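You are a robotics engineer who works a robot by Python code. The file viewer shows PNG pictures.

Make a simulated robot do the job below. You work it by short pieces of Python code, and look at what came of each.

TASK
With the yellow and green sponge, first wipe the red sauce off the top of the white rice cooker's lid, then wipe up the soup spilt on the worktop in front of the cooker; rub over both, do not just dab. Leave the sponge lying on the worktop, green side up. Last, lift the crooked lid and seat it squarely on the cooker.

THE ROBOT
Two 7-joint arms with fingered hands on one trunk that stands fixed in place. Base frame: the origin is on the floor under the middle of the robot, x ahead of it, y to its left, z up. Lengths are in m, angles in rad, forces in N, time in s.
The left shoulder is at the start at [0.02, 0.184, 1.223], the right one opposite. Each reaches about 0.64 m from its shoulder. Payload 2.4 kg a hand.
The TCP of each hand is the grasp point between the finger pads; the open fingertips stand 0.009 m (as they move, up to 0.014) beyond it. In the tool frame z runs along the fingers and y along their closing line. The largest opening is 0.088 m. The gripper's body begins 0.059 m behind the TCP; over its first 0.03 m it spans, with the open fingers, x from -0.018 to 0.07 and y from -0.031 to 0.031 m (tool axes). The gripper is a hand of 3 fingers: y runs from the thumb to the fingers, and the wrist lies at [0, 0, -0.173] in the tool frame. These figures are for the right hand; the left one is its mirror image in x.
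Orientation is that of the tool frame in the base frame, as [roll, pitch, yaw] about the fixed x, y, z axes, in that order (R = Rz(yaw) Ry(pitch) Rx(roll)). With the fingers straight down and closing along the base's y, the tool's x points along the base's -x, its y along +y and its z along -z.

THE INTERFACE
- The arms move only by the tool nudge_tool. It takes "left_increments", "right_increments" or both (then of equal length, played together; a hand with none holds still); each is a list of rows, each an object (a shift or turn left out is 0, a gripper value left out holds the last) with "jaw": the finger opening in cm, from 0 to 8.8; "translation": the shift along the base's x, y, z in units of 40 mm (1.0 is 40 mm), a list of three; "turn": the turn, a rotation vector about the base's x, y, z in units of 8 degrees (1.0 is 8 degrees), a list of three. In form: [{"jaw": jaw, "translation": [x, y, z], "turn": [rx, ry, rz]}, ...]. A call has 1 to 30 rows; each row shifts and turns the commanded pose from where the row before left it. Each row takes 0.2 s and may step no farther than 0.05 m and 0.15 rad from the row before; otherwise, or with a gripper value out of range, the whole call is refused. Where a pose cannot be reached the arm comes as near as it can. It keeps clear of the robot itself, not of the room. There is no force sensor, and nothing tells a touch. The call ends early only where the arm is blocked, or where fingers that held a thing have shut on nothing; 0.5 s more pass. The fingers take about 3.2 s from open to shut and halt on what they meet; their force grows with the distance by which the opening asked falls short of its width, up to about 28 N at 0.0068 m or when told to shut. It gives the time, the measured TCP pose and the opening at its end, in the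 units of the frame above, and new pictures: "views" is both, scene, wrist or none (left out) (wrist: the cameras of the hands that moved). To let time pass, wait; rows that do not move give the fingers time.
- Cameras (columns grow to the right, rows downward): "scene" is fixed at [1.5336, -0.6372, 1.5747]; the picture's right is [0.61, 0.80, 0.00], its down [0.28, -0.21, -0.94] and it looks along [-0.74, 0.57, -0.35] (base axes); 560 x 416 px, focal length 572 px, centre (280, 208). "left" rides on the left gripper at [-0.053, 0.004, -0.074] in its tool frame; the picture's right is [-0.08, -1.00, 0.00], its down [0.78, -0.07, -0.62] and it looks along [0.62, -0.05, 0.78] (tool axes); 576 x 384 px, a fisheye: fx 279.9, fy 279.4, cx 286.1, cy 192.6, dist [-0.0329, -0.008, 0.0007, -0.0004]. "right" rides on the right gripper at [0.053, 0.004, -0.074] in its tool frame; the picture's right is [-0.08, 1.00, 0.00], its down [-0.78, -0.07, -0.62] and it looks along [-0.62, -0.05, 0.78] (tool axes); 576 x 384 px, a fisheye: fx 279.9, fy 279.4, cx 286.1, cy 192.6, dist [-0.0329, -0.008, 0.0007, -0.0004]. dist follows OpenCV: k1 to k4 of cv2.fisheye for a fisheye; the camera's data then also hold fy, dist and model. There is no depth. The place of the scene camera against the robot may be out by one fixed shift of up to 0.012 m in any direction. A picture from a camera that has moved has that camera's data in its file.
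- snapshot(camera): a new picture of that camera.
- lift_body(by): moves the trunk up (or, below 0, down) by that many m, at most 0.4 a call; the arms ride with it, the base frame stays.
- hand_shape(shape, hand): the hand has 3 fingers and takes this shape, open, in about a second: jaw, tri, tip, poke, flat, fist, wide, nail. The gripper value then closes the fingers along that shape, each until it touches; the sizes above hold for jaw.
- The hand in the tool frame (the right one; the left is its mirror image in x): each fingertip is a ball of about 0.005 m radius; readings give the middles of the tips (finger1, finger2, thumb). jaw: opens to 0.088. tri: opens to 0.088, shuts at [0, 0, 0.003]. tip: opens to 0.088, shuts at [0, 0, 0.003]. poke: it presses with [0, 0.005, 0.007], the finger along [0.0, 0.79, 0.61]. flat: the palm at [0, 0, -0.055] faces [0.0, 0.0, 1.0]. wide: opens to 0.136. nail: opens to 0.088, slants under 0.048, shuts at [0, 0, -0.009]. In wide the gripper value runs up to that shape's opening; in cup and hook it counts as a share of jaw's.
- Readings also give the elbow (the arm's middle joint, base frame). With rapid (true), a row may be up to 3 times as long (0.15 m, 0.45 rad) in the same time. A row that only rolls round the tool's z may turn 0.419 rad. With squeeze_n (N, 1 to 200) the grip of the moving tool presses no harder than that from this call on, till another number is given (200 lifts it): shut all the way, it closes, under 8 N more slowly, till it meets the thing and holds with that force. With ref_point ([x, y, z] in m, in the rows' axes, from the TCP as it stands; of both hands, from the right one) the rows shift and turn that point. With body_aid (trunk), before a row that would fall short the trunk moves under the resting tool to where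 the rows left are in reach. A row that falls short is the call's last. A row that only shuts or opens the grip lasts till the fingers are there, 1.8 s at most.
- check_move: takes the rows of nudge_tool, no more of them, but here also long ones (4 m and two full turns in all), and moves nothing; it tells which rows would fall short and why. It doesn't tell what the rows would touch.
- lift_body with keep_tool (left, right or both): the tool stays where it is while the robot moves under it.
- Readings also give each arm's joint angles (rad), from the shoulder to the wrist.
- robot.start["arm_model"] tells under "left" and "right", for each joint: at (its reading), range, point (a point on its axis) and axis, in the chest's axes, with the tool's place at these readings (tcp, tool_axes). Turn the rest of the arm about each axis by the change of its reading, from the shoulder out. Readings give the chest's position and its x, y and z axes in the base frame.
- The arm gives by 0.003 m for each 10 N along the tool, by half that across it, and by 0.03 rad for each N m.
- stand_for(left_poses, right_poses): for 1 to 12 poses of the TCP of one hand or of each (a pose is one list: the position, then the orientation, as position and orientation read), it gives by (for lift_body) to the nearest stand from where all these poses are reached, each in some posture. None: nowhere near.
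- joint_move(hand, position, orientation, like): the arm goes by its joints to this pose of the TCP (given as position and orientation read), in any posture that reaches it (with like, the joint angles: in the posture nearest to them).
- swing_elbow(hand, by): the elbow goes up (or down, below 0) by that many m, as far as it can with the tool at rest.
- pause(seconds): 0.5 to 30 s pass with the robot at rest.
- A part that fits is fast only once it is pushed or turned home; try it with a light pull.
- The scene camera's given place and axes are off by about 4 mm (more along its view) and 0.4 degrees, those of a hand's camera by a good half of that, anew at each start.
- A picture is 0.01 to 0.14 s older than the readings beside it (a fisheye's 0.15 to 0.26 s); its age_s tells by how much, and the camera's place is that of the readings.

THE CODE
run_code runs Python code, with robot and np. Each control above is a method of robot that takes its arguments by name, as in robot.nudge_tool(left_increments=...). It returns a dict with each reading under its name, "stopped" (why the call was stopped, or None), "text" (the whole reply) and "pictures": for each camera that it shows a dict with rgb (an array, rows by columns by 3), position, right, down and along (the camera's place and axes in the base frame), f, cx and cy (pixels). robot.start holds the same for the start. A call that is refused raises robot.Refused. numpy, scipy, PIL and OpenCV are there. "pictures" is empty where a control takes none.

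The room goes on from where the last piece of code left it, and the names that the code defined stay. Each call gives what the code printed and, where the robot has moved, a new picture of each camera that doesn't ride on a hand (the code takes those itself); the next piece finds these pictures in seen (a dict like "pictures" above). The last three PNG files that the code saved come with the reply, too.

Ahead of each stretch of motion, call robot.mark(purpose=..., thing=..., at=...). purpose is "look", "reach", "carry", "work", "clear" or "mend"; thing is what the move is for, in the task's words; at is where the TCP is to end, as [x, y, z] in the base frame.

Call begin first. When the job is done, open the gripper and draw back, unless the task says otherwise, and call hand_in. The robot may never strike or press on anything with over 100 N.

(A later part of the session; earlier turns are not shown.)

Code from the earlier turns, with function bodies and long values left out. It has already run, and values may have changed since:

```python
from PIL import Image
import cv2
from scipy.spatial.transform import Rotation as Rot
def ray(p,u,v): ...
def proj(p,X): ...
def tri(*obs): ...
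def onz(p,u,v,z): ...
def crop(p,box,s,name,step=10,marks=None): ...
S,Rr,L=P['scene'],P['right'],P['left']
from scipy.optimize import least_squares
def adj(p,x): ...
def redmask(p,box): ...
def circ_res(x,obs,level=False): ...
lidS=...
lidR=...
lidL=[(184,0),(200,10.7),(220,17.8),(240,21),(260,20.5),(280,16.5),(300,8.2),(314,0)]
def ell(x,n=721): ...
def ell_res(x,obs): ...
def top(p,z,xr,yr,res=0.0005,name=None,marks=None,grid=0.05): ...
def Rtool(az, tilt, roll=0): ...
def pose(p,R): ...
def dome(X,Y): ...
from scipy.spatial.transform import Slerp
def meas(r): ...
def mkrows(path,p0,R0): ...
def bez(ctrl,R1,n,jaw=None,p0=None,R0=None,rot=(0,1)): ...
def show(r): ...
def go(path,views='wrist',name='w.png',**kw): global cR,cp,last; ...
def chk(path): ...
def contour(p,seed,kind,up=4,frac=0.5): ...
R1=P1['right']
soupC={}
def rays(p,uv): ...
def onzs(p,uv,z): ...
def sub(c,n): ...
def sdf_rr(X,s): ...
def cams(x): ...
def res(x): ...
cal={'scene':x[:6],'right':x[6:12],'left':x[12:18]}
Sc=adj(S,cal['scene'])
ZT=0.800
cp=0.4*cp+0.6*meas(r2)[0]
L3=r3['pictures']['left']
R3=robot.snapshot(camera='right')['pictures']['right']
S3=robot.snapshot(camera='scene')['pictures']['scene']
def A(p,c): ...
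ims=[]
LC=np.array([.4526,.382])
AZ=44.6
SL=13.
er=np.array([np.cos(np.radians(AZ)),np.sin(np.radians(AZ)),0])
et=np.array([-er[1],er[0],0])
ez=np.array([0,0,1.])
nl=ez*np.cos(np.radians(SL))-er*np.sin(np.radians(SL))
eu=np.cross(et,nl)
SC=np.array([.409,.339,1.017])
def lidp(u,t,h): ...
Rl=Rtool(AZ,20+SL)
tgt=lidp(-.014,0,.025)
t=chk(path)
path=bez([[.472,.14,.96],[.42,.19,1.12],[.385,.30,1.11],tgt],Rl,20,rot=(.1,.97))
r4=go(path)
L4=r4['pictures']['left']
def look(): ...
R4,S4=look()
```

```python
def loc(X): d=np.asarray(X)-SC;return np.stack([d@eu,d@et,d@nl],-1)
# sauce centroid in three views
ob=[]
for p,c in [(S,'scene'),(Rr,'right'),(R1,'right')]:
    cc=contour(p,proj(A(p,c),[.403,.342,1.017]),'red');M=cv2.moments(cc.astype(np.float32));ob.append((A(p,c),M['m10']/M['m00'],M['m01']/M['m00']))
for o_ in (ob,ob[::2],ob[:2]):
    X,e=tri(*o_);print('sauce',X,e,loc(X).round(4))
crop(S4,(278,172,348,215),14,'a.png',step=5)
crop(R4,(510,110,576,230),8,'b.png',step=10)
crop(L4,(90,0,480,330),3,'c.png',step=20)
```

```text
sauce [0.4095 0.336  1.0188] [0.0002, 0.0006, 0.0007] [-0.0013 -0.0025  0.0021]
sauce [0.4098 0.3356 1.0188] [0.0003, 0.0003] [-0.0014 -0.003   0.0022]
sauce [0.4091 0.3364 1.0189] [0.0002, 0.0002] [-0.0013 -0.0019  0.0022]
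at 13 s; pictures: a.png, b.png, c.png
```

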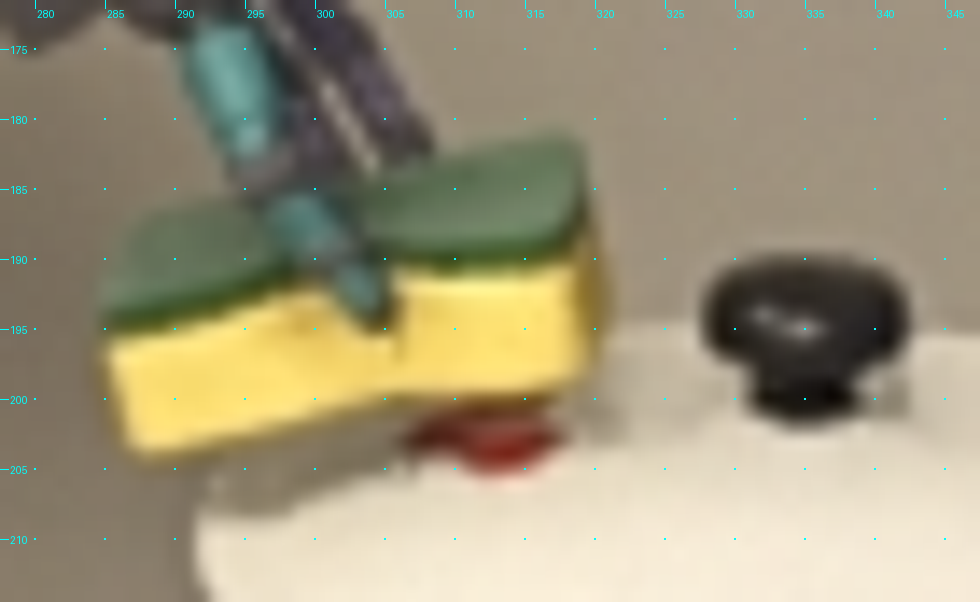

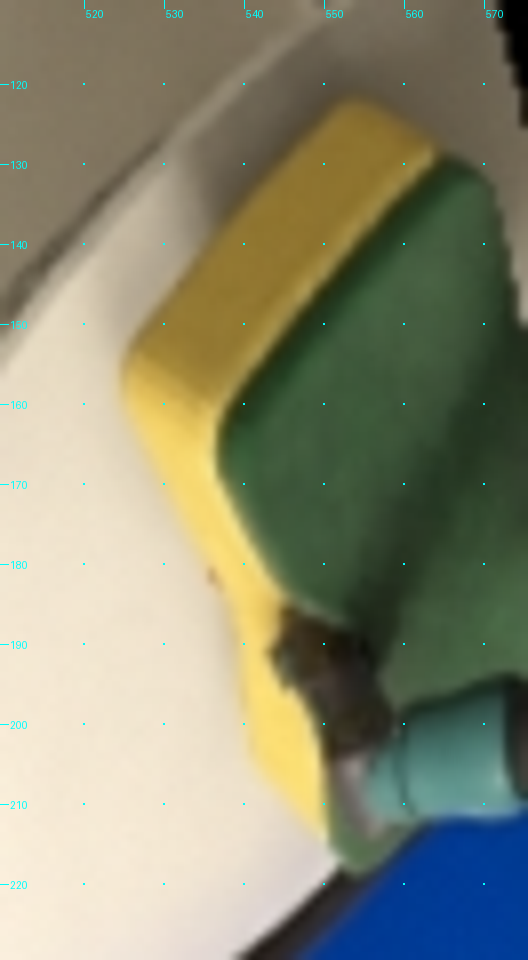

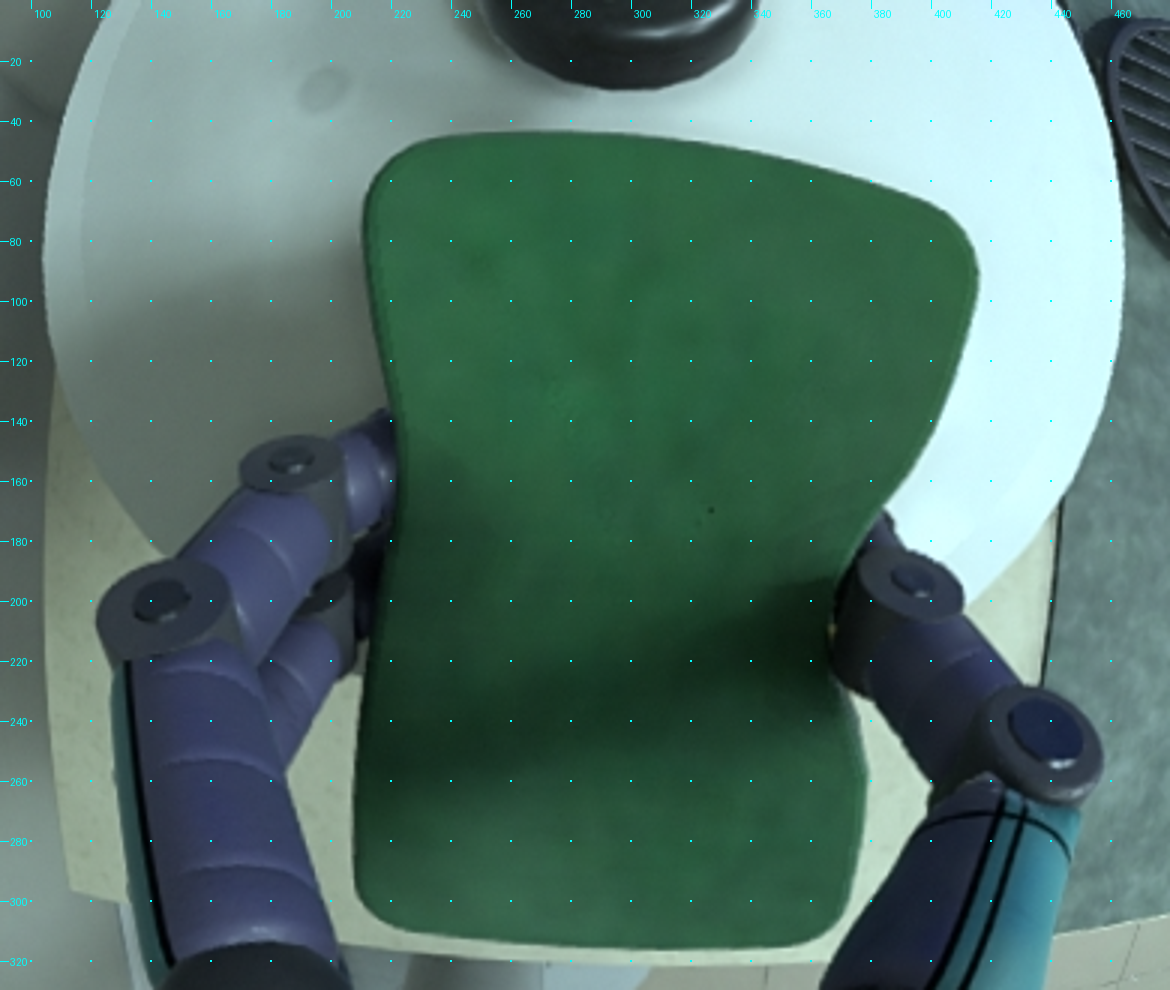

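```python
s4,rr4,l4=A(S4,'scene'),A(R4,'right'),A(L4,'left')
for n,o_ in {'bot back':[(s4,287.2,203.8),(rr4,524.5,155.5)],'bot front':[(s4,318.6,199),(rr4,541,204.5)],
 'top back':[(s4,285,193.5),(rr4,539,165.5),(l4,368,311)],'top front':[(s4,317.3,187.8),(rr4,554.5,218.5),(l4,412,76)],
 'top front far':[(s4,318.5,181.2),(l4,218,53)],'top back far':[(s4,288,186.8),(rr4,568,131),(l4,213,304)],'thumb':[(s4,303.5,193.2),(rr4,546.5,191)]}.items():
    X,e=tri(*o_);print(n,X,e,loc(X).round(4))
p,R=meas(r4);print('thumb true',loc(p+R@r4['left_fingertips'][2]).round(4),'tcp',loc(p).round(4))
lidL4=[(126.5,0),(110,40),(104,85),(109,120),(128,160),(145,185),(442,0),(459,40),(464.5,85),(461,120),(446,160),(420,194)]
def cv_(pl,box,s): return [(box[0]+u/s-.5,box[1]+v/s-.5) for u,v in pl]
lidR4=cv_([(540,178),(470,203),(375,285),(275,400),(152,700),(160,790),(200,852),(265,870),(350,846),(430,790)],(456,70),5)
o1=least_squares(circ_res,[.45,.38,1.0,.12,0,0],args=([(Sc,lidS),(A(Rr,'right'),lidR),(A(L,'left'),lidL),(l4,lidL4),(rr4,lidR4)],));print(o1.x.round(4),o1.fun.round(1))
```

```text
bot back [0.3889 0.2627 1.0262] [0.0008, 0.0008] [-0.0641 -0.0402  0.0242]
bot front [0.4497 0.3228 1.0432] [0.0001, 0.0001] [ 0.023  -0.0401  0.0216]
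top back [0.3835 0.2594 1.0544] [0.0006, 0.0007, 0.0011] [-0.0637 -0.0388  0.0531]
top front [0.4445 0.3214 1.0743] [0.0004, 0.0003, 0.0006] [ 0.0255 -0.0375  0.0529]
top front far [0.4034 0.3621 1.074 ] [0.0001, 0.0001] [0.0247 0.0204 0.0528]
top back far [0.3415 0.3025 1.0529] [0.0008, 0.001, 0.0004] [-0.0637  0.0214  0.0516]
thumb [0.4162 0.2972 1.0562] [0.0001, 0.0001] [-0.0148 -0.0348  0.0436]
thumb true [-0.0127 -0.0316  0.0414] tcp [-0.0135 -0.0021  0.0438]
[ 0.453   0.3808  0.9988  0.1223 -0.0098 -0.0027] [-0.3  0.   0.5  1.   0.8  0.9  1.   0.8  0.4 -0.2 -0.3  0.9  0.8  1.4
  2.2  2.   0.7  1.4  2.   1.1 -0.  -0.5  0.1  0.6  0.5  0.3 -0.8 -0.7
 -0.3 -0.1 -0.2 -1.4 -1.7 -0.4  0.4 -1.6 -0.2  0.5  1.   0.9  0.3 -1.4
 -2.5 -0.5 -1.6 -0.9 -0.3 -0.9  1.2  0.4 -0.8 -1.8 -0.6  1.1  2.2  0.8
 -0.2 -0.7  1.1  0.1 -1.2 -0.3  1.   1.2  0.3]
at 13 s; pictures: none, as the robot has not moved
```

```python
def stroke(a,b,n,R):
    return [(a+(b-a)*(.5-.5*np.cos(np.pi*i/n)),R,None) for i in range(1,n+1)]
U=-.010
a_=lidp(U,.018,.001);b_=lidp(U,-.012,.001)
robot.mark(purpose='work',thing="wipe the red sauce off the lid with the sponge",at=[float(v) for v in b_])
path=bez([lidp(U,.018,.016),a_],Rl,5)+stroke(a_,b_,4,Rl)
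r5=go(path);L5=r5['pictures']['left'];R5,S5=look()
def knob(Sp):
    a=Sp['rgb'].astype(float).mean(-1)[183:204,322:352];w=np.clip((110-a)/50,0,1);v,u=np.mgrid[183:204,322:352];return np.array([(w*u).sum(),(w*v).sum()])/w.sum()
print(knob(S),knob(S4),knob(S5),loc(meas(r5)[0]))
```

```text
t 15.1 stopped None pos [0.4084 0.3197 1.0337] err mm [ 1.1 -0.8 -0.5] rot err deg [0.06 0.05 0.29] open 0.0396
 q [2.503, -0.281, -0.59, 1.723, 0.543, -0.492, 1.709] elbow [0.1751, 0.1326, 1.2672] chest [-0.0005, -0.0015, 1.0926] tips [[-0.0074, 0.0224, 0.0046], [0.0087, 0.0215, 0.004], [0.0002, -0.0295, 0.0023]]
[335.2223251  195.27070193] [335.16216216 195.30448534] [334.74798241 195.38854567] [-0.00986381 -0.01332081  0.01941652]
at 17 s; pictures: scene, w.png, a.png, b.png
```

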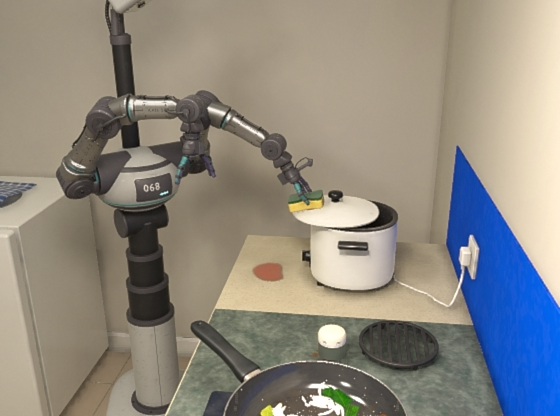

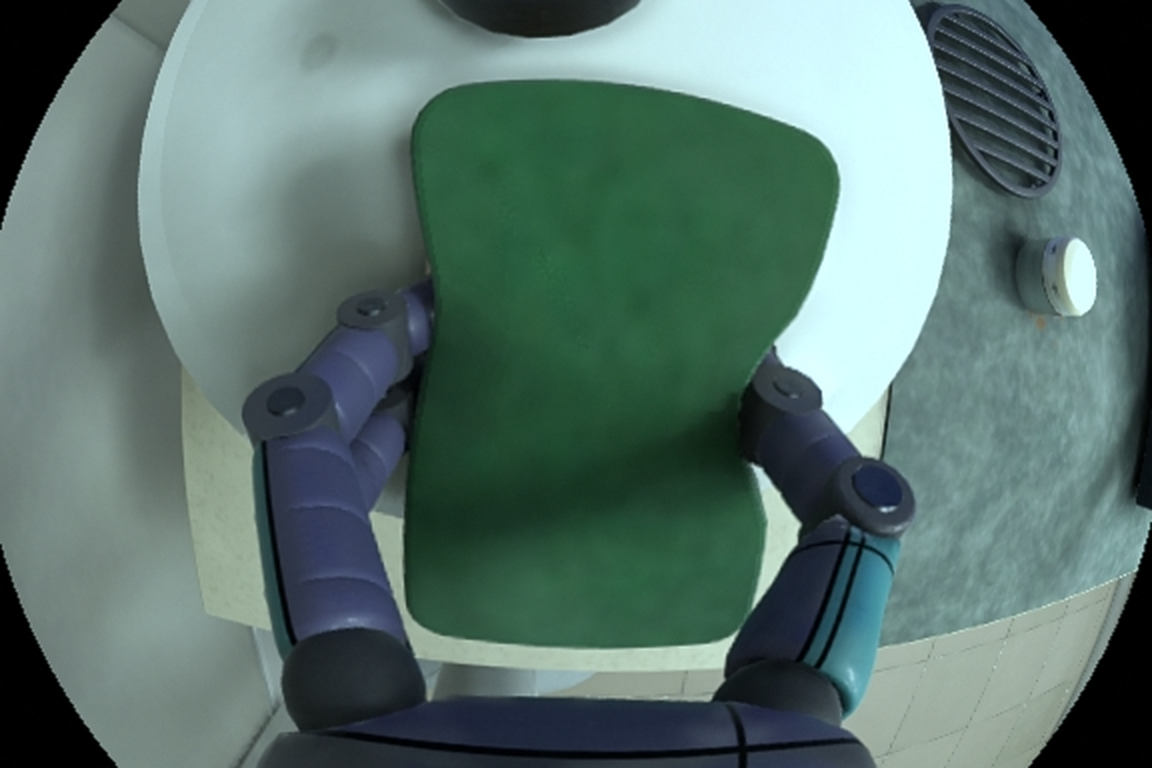

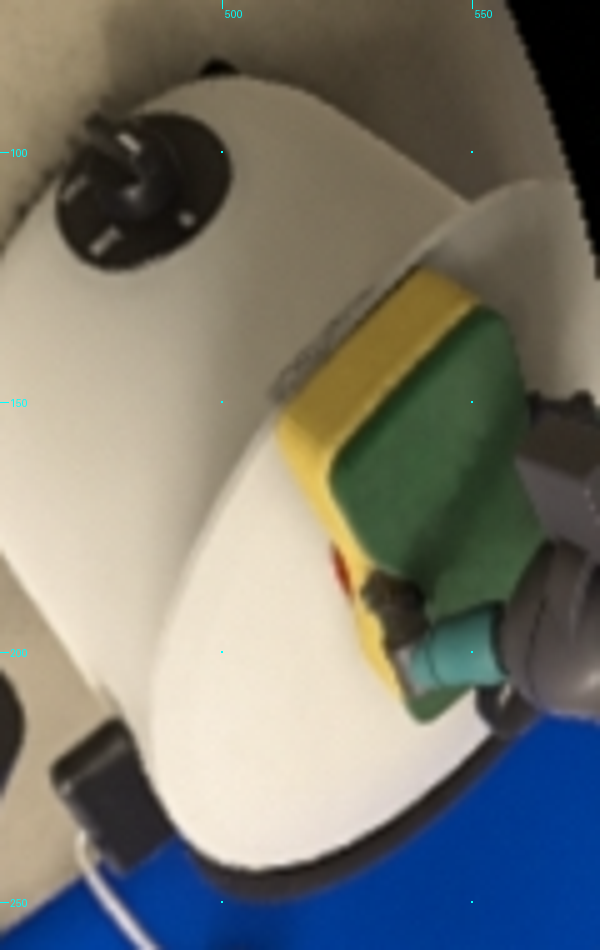

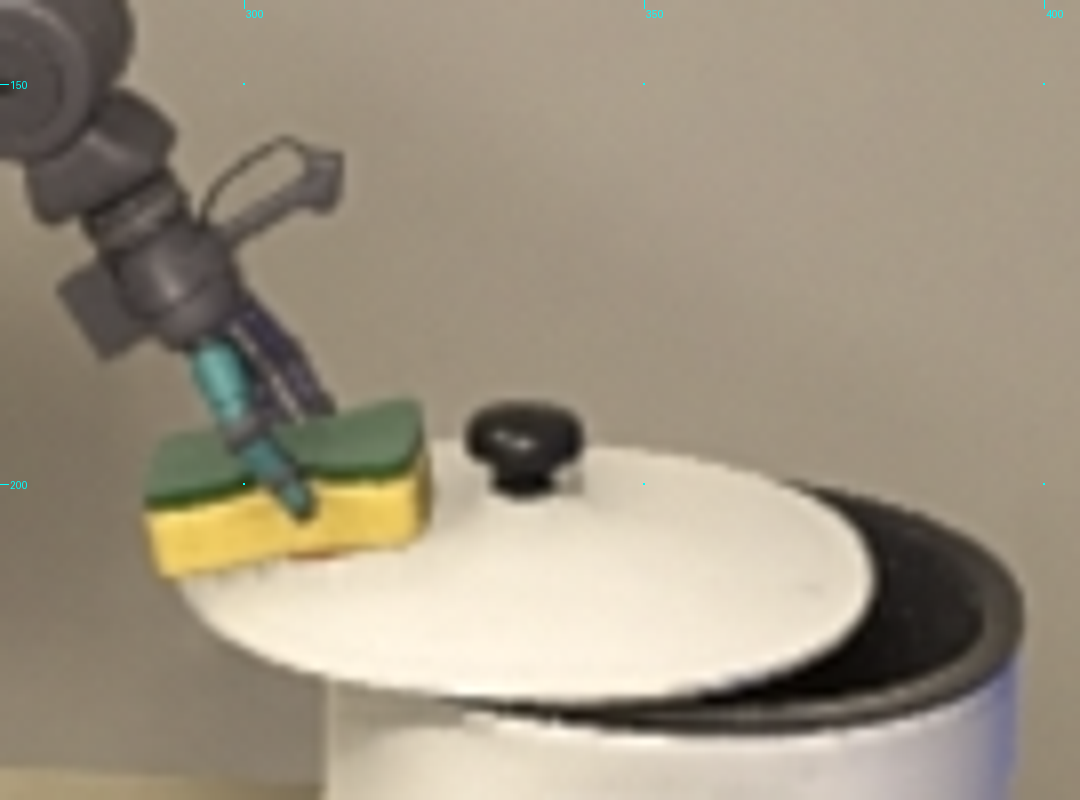

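```python
RC=.27;CC=SC-RC*nl
def lidpose(u,t,h,du=0):
    # t: sponge centre across the dome (arc); u: slide along the slope; du: roll of the contact point up the slope
    Q=Rot.from_rotvec(-eu*t/RC).as_matrix()@Rot.from_rotvec(et*du/RC).as_matrix()
    return CC+Q@(lidp(u,.008,h)-CC),Q@Rl
print(loc(lidpose(U,.03,0)[0]),loc(lidpose(U,0,0,.01)[0]))
def lstroke(a,b,n):
    a=np.array(a,float);b=np.array(b,float)
    return [(*lidpose(*(a+(b-a)*(.5-.5*np.cos(np.pi*i/n)))),None) for i in range(1,n+1)]
path=lstroke((U,-.02,.001),(U,.032,.0005),5)
# blend from the present lean
path=[(p,Slerp([0,1],Rot.from_matrix([Rl,R]))(min(1,(i+1)/3)).as_matrix(),None) for i,(p,R,_) in enumerate(path)]
robot.mark(purpose='work',thing="wipe the red sauce off the lid with the sponge",at=[float(v) for v in path[-1][0]])
r6=go(path);L6=r6['pictures']['left'];R6,S6=look();print(knob(S6))
```

```text
[-0.01        0.03999575  0.01633082] [0.00070811 0.008      0.01917209]
t 18.8 stopped None pos [0.3692 0.3587 1.0314] err mm [-0.6 -0.9  0.5] rot err deg [-0.01  0.01  0.34] open 0.0395
 q [2.698, -0.01, -0.536, 1.922, 0.529, -0.281, 1.475] elbow [0.1434, 0.1941, 1.2996] chest [-0.0003, -0.0018, 1.0926] tips [[-0.0083, 0.0204, 0.0037], [0.0087, 0.0215, 0.004], [0.0002, -0.0295, 0.0023]]
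[334.60255707 195.05800044]
at 20 s; pictures: scene, w.png, a.png, b.png
```

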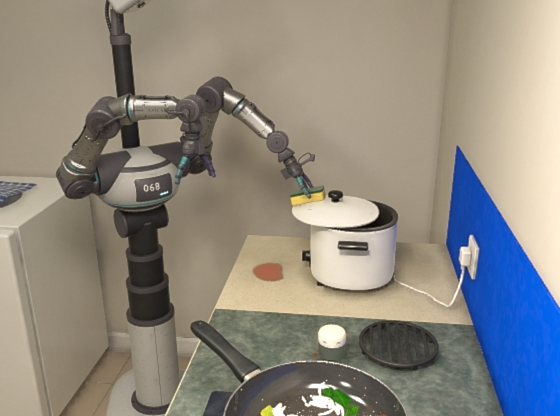

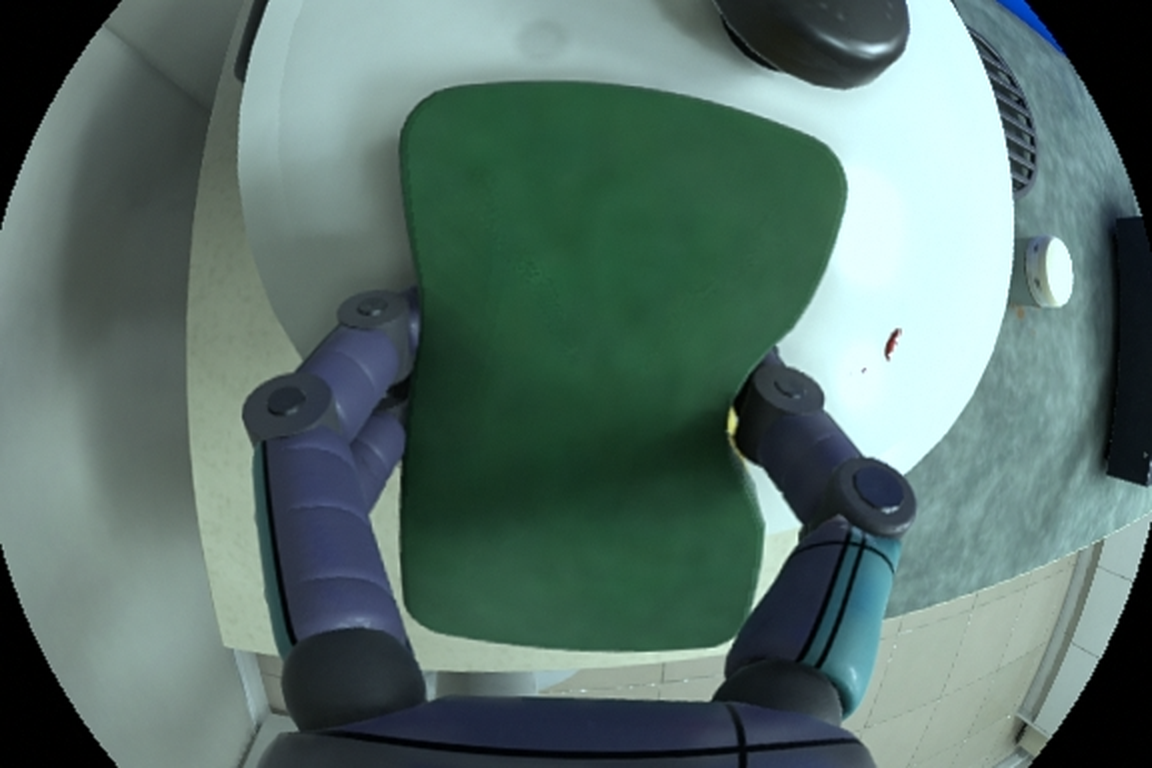

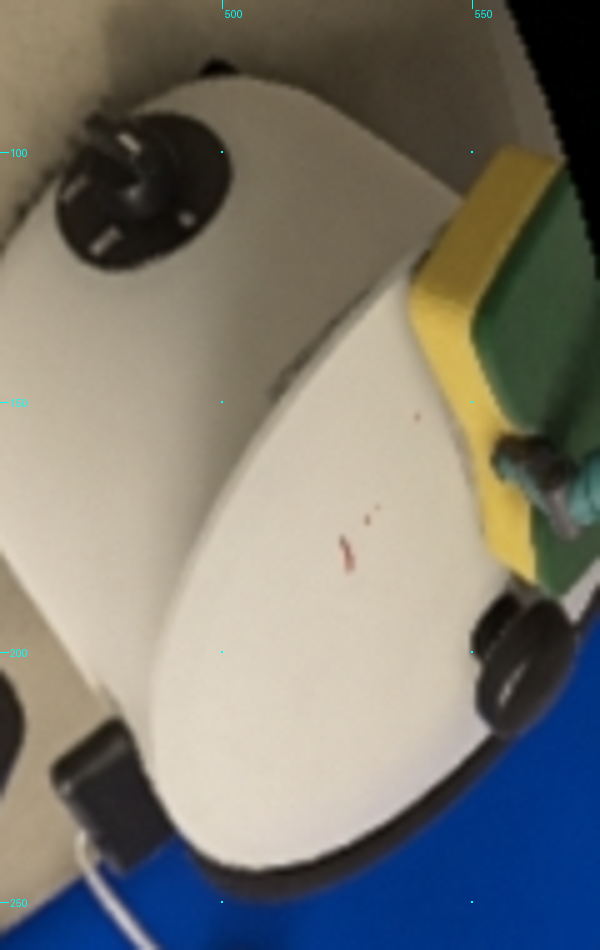

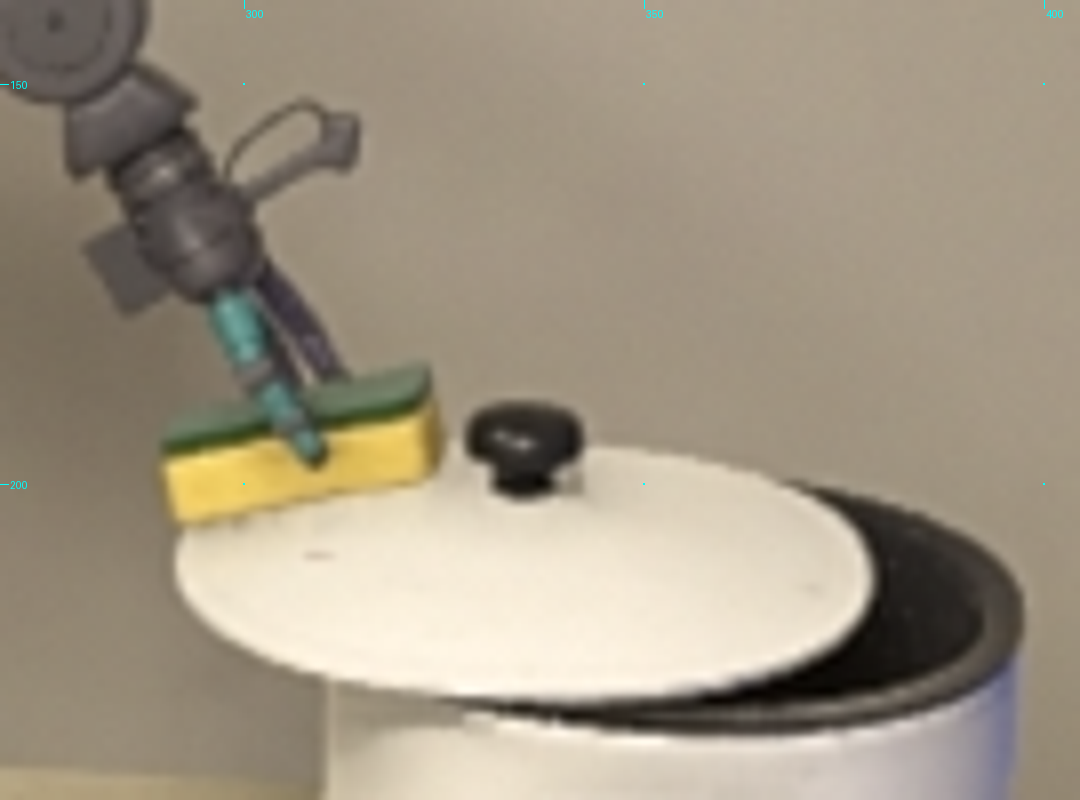

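```python
def ondome(p,u,v):
    o,d=ray(p,u,v);b=(o-CC)@d;c=(o-CC)@(o-CC)-(RC+.001)**2;return o+d*(-b-np.sqrt(b*b-c))
for uv in cv_([(347,555),(368,520),(417,416)],(456,70),5): print(loc(ondome(A(R6,'right'),*uv)).round(4))
path=lstroke((U,.032,.0005,0),(-.006,-.056,.0005,-.008),7)
t=chk(path)
robot.mark(purpose='work',thing="wipe the red sauce off the lid with the sponge",at=[float(v) for v in path[-1][0]])
if 'every row is in reach' in t['text']:
    r7=go(path);L7=r7['pictures']['left'];R7,S7=look();print(knob(S7))
```

```text
[-0.0076 -0.0436 -0.0026]
[-0.0127 -0.034  -0.0014]
[-0.0274 -0.0077 -0.0005]
every row is in reach
left fingertips at the last pose, as now bent (base frame): [[0.425, 0.309, 1.034], [0.414, 0.301, 1.025], [0.457, 0.27, 1.02]]
t 21.8 stopped None pos [0.4329 0.288  1.0284] err mm [ 0.  -1.9  0.4] rot err deg [0.05 0.21 0.36] open 0.0398
 q [2.335, -0.41, -0.597, 1.478, 0.227, -0.695, 2.124] elbow [0.1959, 0.1018, 1.2338] chest [-0.0004, -0.0015, 1.093] tips [[-0.0073, 0.023, 0.0037], [0.0087, 0.0215, 0.004], [0.0002, -0.0295, 0.0023]]
[335.3002026  195.33180897]
at 23 s; pictures: scene, w.png, a.png, b.png
```

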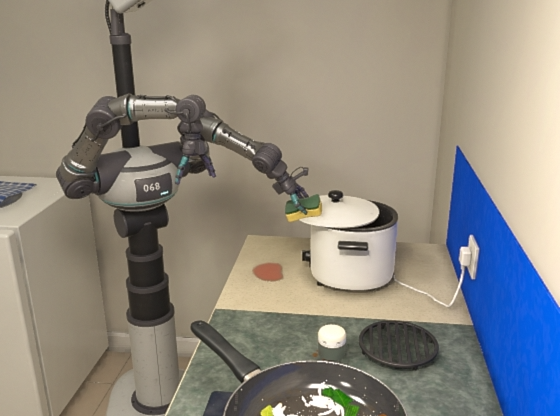

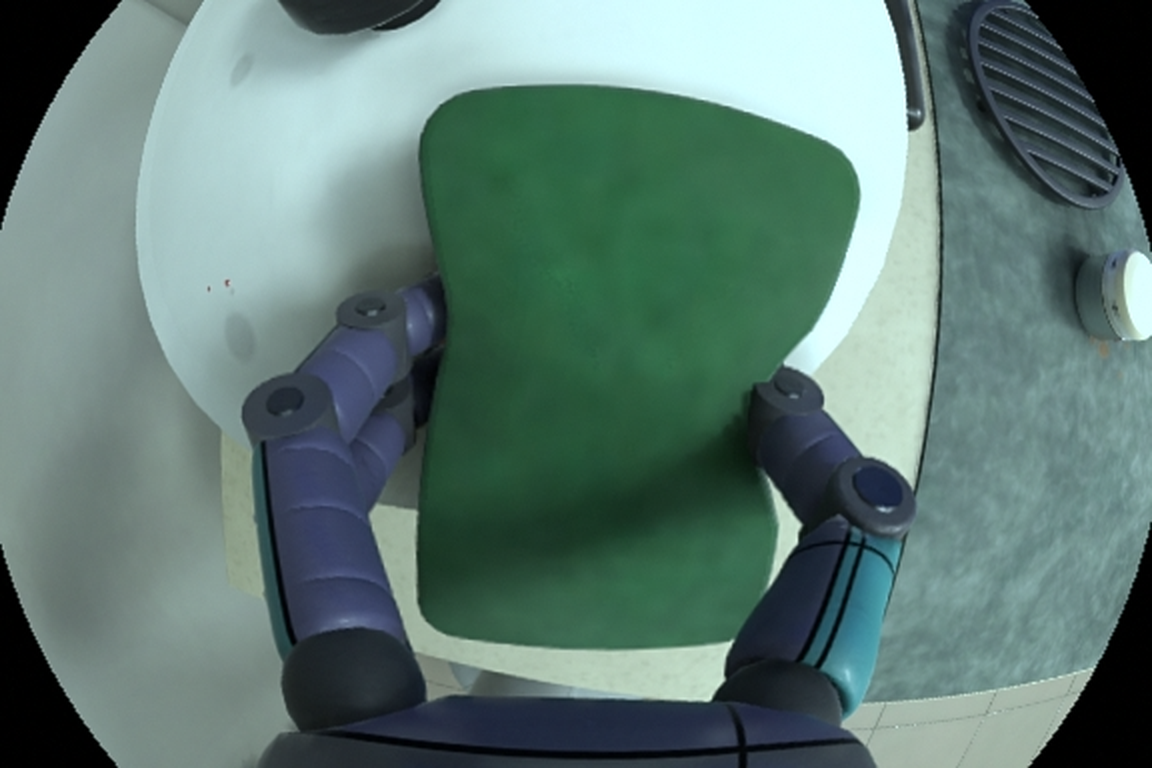

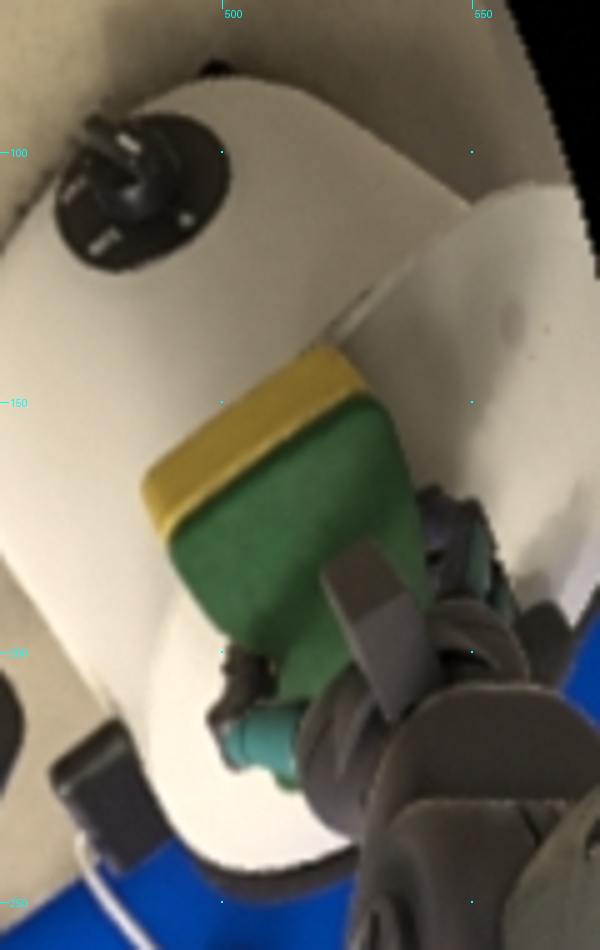

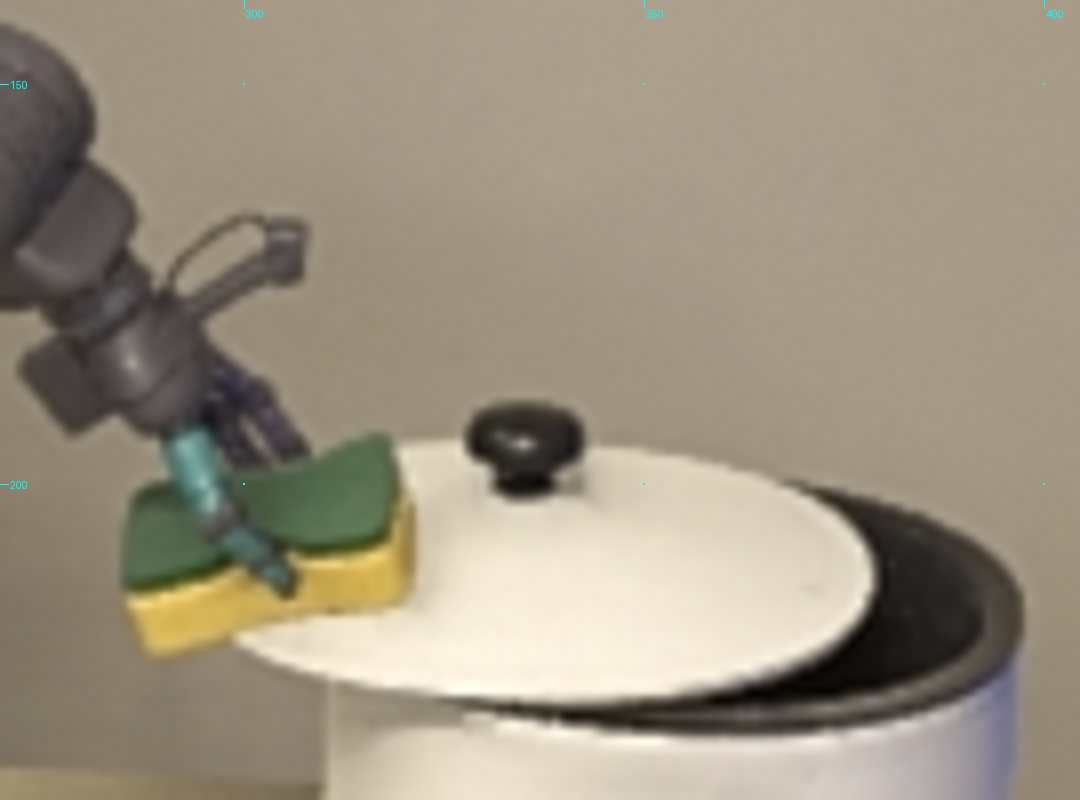

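```python
sp_=[loc(ondome(A(L7,'left'),*uv)).round(4) for uv in [(104,144),(113.3,141.3)]];print(sp_)
T1=float(min(sp_[0][1]+.008,.062))
path=lstroke((-.006,-.056,.0005,-.008),(-.006,T1,.0005,-.004),8)
t=chk(path)
robot.mark(purpose='work',thing="wipe the red sauce off the lid with the sponge",at=[float(v) for v in path[-1][0]])
if 'every row is in reach' in t['text']:
    r8=go(path);L8=r8['pictures']['left'];R8,S8=look();print(knob(S8))
```

```text
[array([-0.0127,  0.0489, -0.0038]), array([-0.0107,  0.0392, -0.0021])]
every row is in reach
left fingertips at the last pose, as now bent (base frame): [[0.345, 0.4, 1.023], [0.337, 0.39, 1.014], [0.375, 0.357, 1.03]]
t 24.8 stopped None pos [0.3533 0.3767 1.026 ] err mm [ 1.2 -2.1  0.3] rot err deg [ 0.06  0.12 -0.03] open 0.0395
 q [2.838, 0.222, -0.504, 1.998, 0.188, -0.154, 1.628] elbow [0.1093, 0.2481, 1.3085] chest [-0.0005, -0.0015, 1.0931] tips [[-0.0073, 0.023, 0.0037], [0.0087, 0.0215, 0.004], [0.0002, -0.0295, 0.0023]]
[335.02821299 194.88013586]
at 25 s; pictures: scene, w.png, a.png, b.png
```

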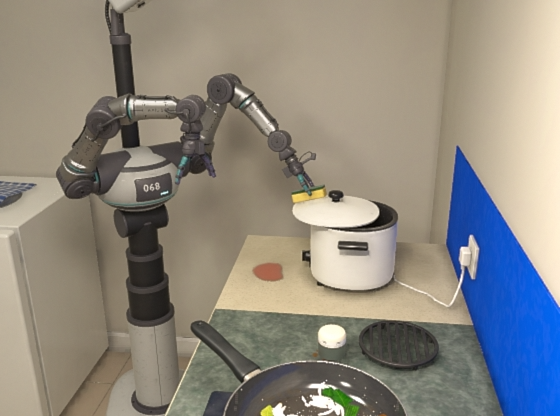

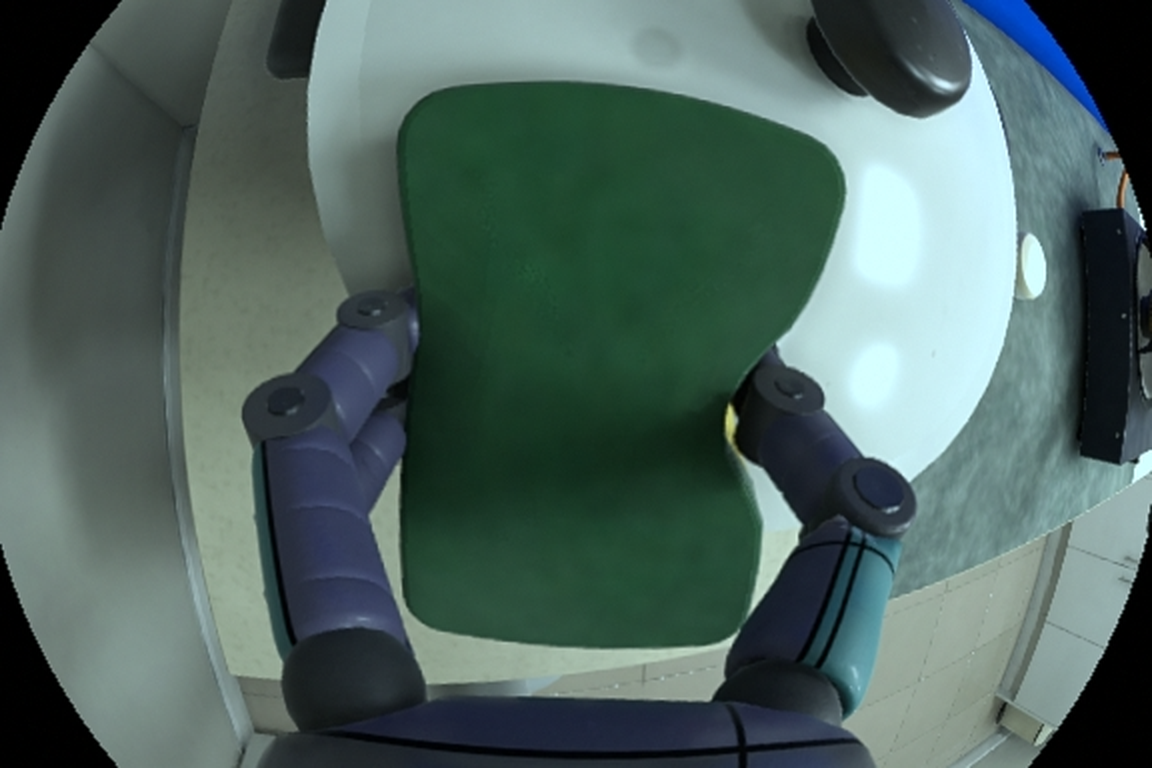

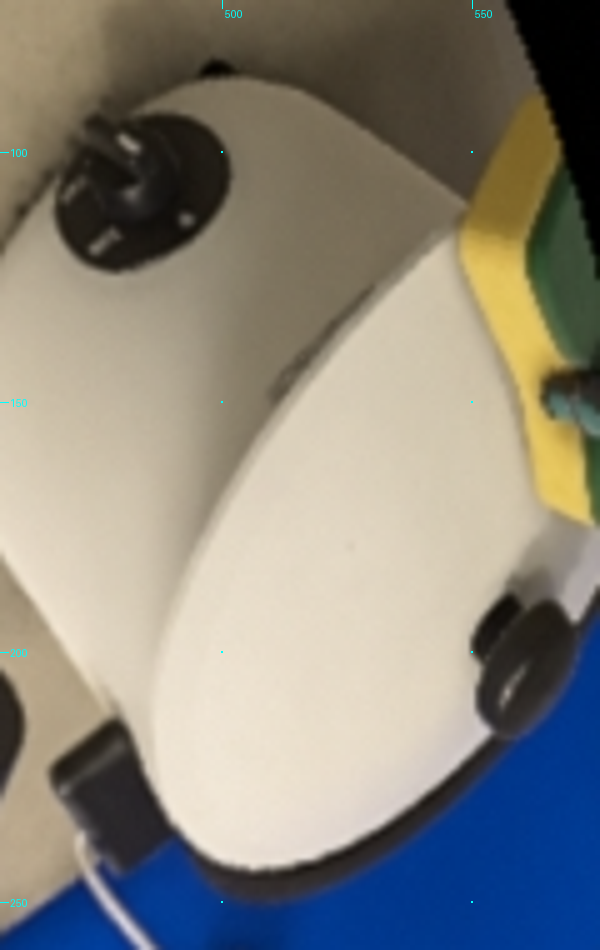

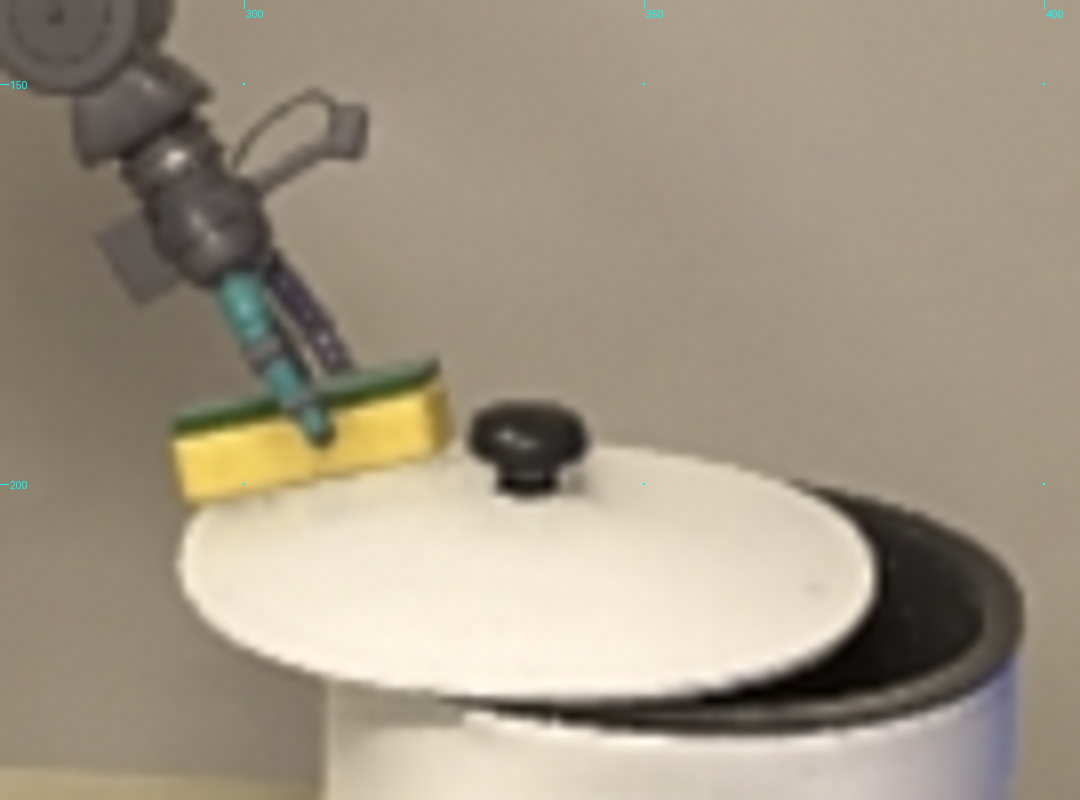

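```python
path=lstroke((-.006,T1,.0005,-.004),(-.006,-.062,-.0003,-.008),8)
robot.mark(purpose='work',thing="wipe the red sauce off the lid with the sponge",at=[float(v) for v in path[-1][0]])
r9=go(path);L9=r9['pictures']['left'];R9,S9=look();print(knob(S9))
# soup outline in worktop axes (r toward the cooker, t along the edge)
O=np.array([.328,.24,0]);CK=np.array([.4912,.4205,0])
Q=onzs(A(R1,'right'),sub(soupC['R1'],25),ZT);print(np.c_[(Q-O)@er,(Q-O)@et].round(3))
for n,X in {'cooker':CK,'lid':[*LC,0],'dial':[.387,.315,0],'edge1':[.0667,.3443,0],'edge2':[.4143,.0031,0],'sponge':[.4726,.1385,0]}.items(): print(n,((np.array(X)-O)@er).round(3),((np.array(X)-O)@et).round(3))
```

```text
t 27.5 stopped None pos [0.438  0.2837 1.0268] err mm [ 0.5 -2.2  0.8] rot err deg [ 0.05 -0.17  0.29] open 0.0397
 q [2.346, -0.358, -0.503, 1.431, 0.04, -0.717, 2.269] elbow [0.1975, 0.1149, 1.2385] chest [-0.0002, 0.0001, 1.0942] tips [[-0.0073, 0.023, 0.0037], [0.0087, 0.0215, 0.004], [0.0002, -0.0295, 0.0023]]
[335.78070023 195.3678221 ]
[[-0.037  0.037]
 [-0.043  0.026]
 [-0.047  0.013]
 [-0.047 -0.001]
 [-0.042 -0.012]
 [-0.036 -0.022]
 [-0.03  -0.033]
 [-0.023 -0.04 ]
 [-0.014 -0.047]
 [-0.003 -0.052]
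 [ 0.011 -0.052]
 [ 0.025 -0.05 ]
 [ 0.036 -0.042]
 [ 0.042 -0.031]
 [ 0.04  -0.017]
 [ 0.035 -0.003]
 [ 0.033  0.013]
 [ 0.032  0.029]
 [ 0.028  0.042]
 [ 0.021  0.052]
 [ 0.009  0.057]
 [-0.004  0.058]
 [-0.017  0.053]
 [-0.028  0.046]
 [-0.037  0.037]]
cooker 0.243 0.014
lid 0.188 0.014
dial 0.095 0.012
edge1 -0.113 0.258
edge2 -0.105 -0.229
sponge 0.032 -0.174
at 28 s; pictures: scene, w.png, a.png, b.png
```

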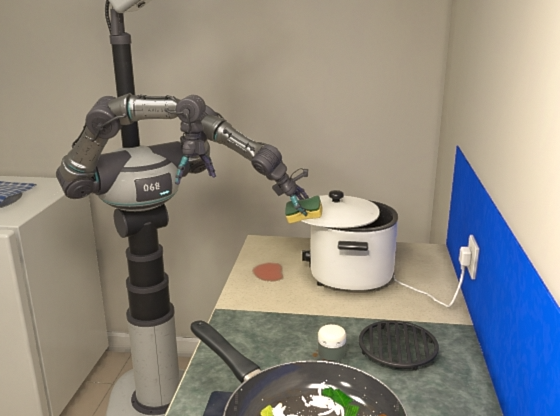

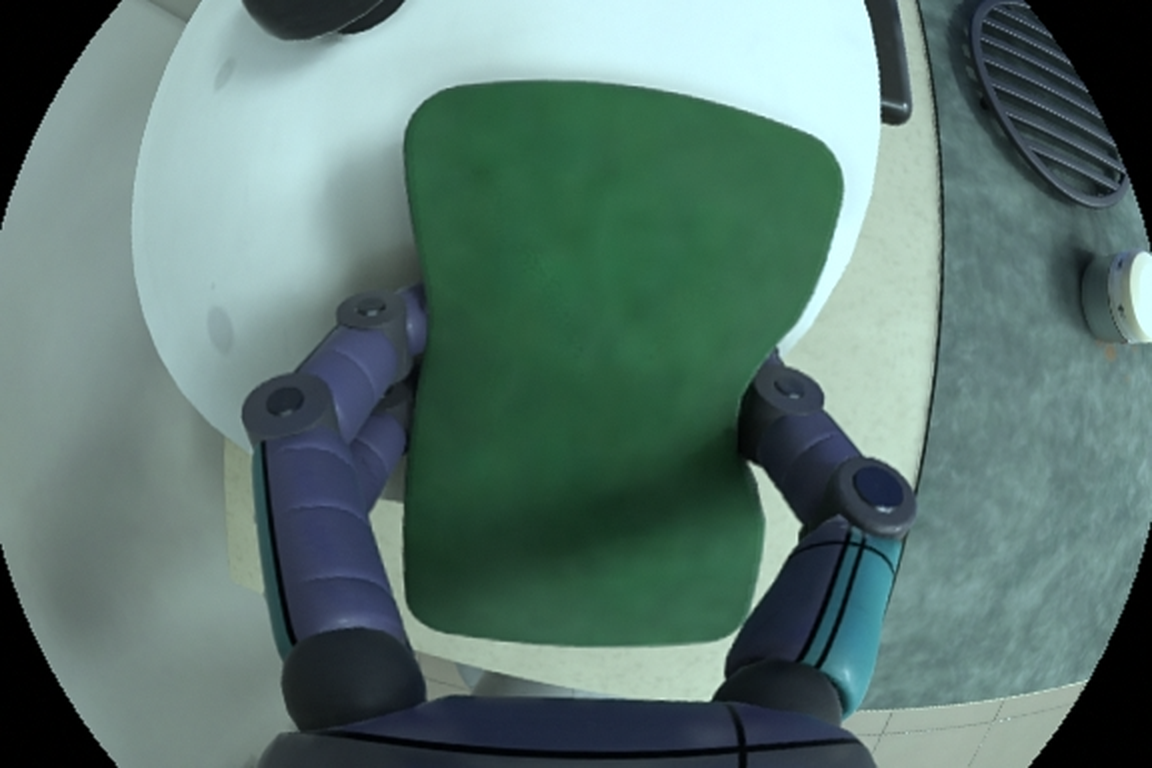

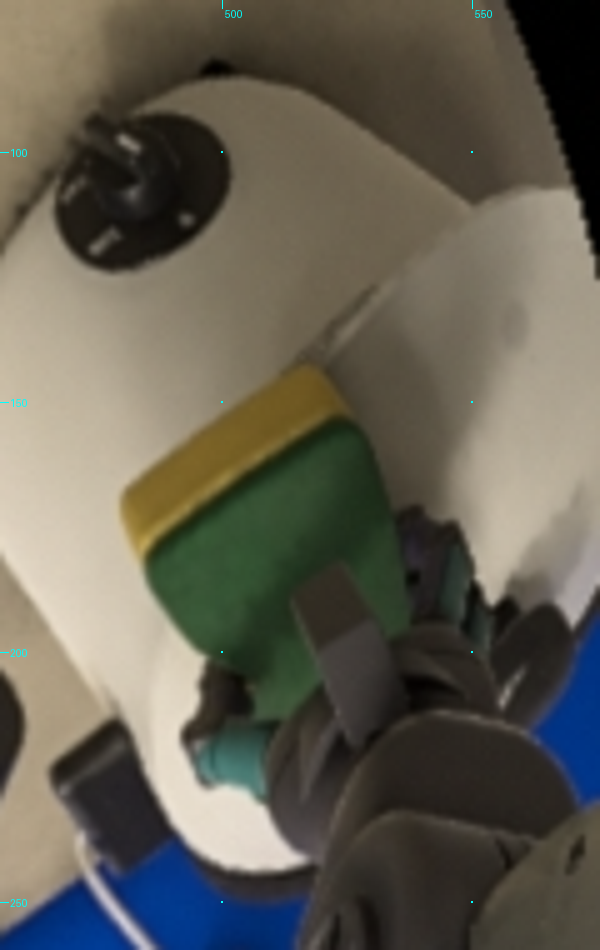

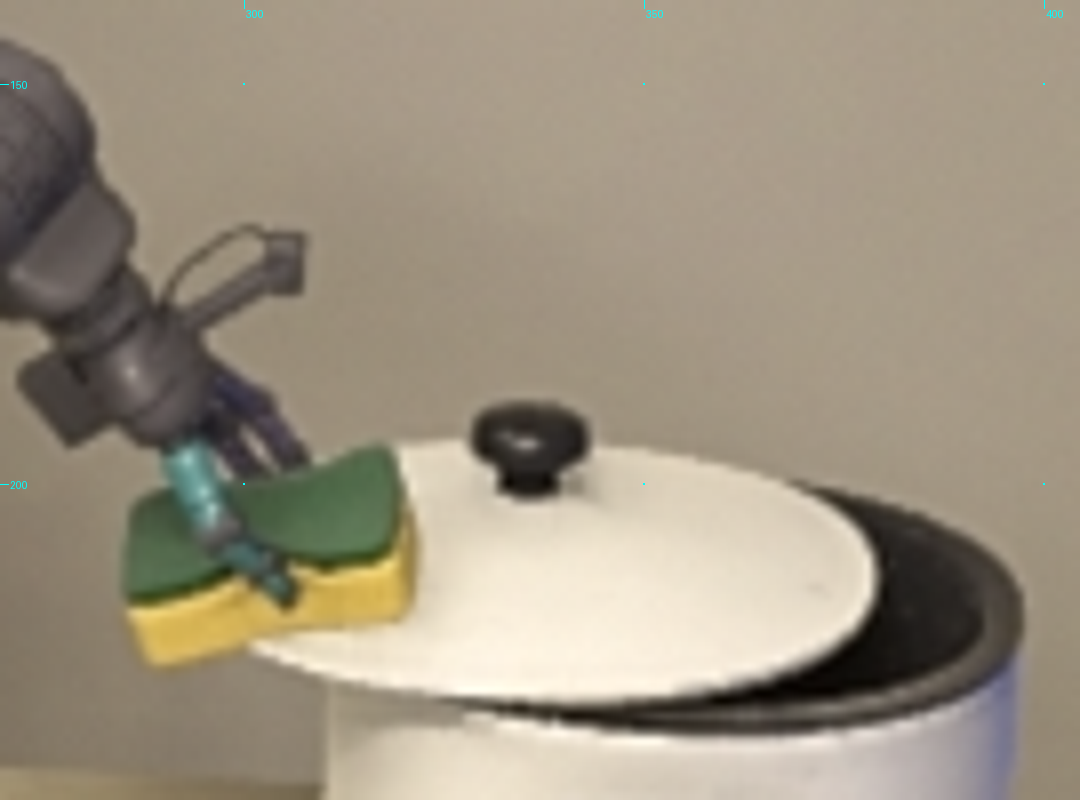

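```python
Rw=Rtool(AZ,20)
def wp(r,t,z): return O+er*r+et*t+ez*z
def sp(r,t,z=.8185): return wp(r+.005,t+.006,z)   # sponge centre at (r,t)
cp=cp+np.array([.0007,-.0018,0])
tgt=sp(-.003,-.090)
path=bez([wp(.07,-.045,1.085),wp(-.03,-.04,1.09),wp(-.005,-.06,.95),sp(-.003,-.09,.87),tgt],Rw,17,rot=(0,.5))
for p,R,_ in path: print(p.round(3),round(np.hypot(*(p[:2]-LC)),3),(p-0.173*R[:,2]).round(3))
t=chk(path)
robot.mark(purpose='carry',thing="sponge to the soup spilt on the worktop",at=[float(v) for v in tgt])
def look2():
    Rp=robot.snapshot(camera='right')['pictures']['right'];crop(Rp,(316,0,576,260),4,'a.png',step=500)
    Sp=robot.snapshot(camera='scene')['pictures']['scene'];crop(Sp,(215,180,405,325),6,'b.png',step=500)
    return Rp,Sp
if 'every row is in reach' in t['text']:
    r10=go(path);L10=r10['pictures']['left'];R10,S10=look2()
```

```text
[0.434 0.28  1.034] 0.104 [0.39  0.188 1.174]
[0.427 0.274 1.043] 0.111 [0.383 0.186 1.185]
[0.418 0.265 1.052] 0.122 [0.374 0.182 1.197]
[0.406 0.254 1.057] 0.136 [0.363 0.177 1.206]
[0.394 0.241 1.058] 0.152 [0.351 0.171 1.21 ]
[0.384 0.229 1.051] 0.168 [0.341 0.166 1.206]
[0.375 0.217 1.036] 0.182 [0.333 0.163 1.194]
[0.371 0.207 1.014] 0.193 [0.328 0.161 1.175]
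[0.369 0.199 0.986] 0.201 [0.327 0.158 1.149]
[0.371 0.194 0.956] 0.205 [0.329 0.152 1.119]
[0.375 0.189 0.925] 0.208 [0.333 0.148 1.088]
[0.379 0.186 0.897] 0.209 [0.337 0.145 1.06 ]
[0.383 0.184 0.872] 0.21 [0.341 0.143 1.035]
[0.386 0.183 0.852] 0.21 [0.344 0.141 1.015]
[0.387 0.182 0.837] 0.21 [0.345 0.141 0.999]
[0.388 0.182 0.826] 0.21 [0.346 0.14  0.988]
[0.388 0.182 0.818] 0.21 [0.346 0.14  0.981]
every row is in reach
left fingertips at the last pose, as now bent (base frame): [[0.38, 0.204, 0.817], [0.369, 0.193, 0.812], [0.411, 0.161, 0.816]]
t 32.1 stopped None pos [0.3884 0.1821 0.8188] err mm [-0.   0.5  0.3] rot err deg [-0.02  0.07 -0.09] open 0.0397
 q [2.025, -0.365, -0.188, 1.667, 0.157, -0.176, 2.473] elbow [0.2327, 0.1014, 1.1691] chest [-0.0008, -0.0008, 1.0924] tips [[-0.0073, 0.023, 0.0037], [0.0087, 0.0215, 0.004], [0.0002, -0.0295, 0.0023]]
at 32 s; pictures: scene, w.png, a.png, b.png
```

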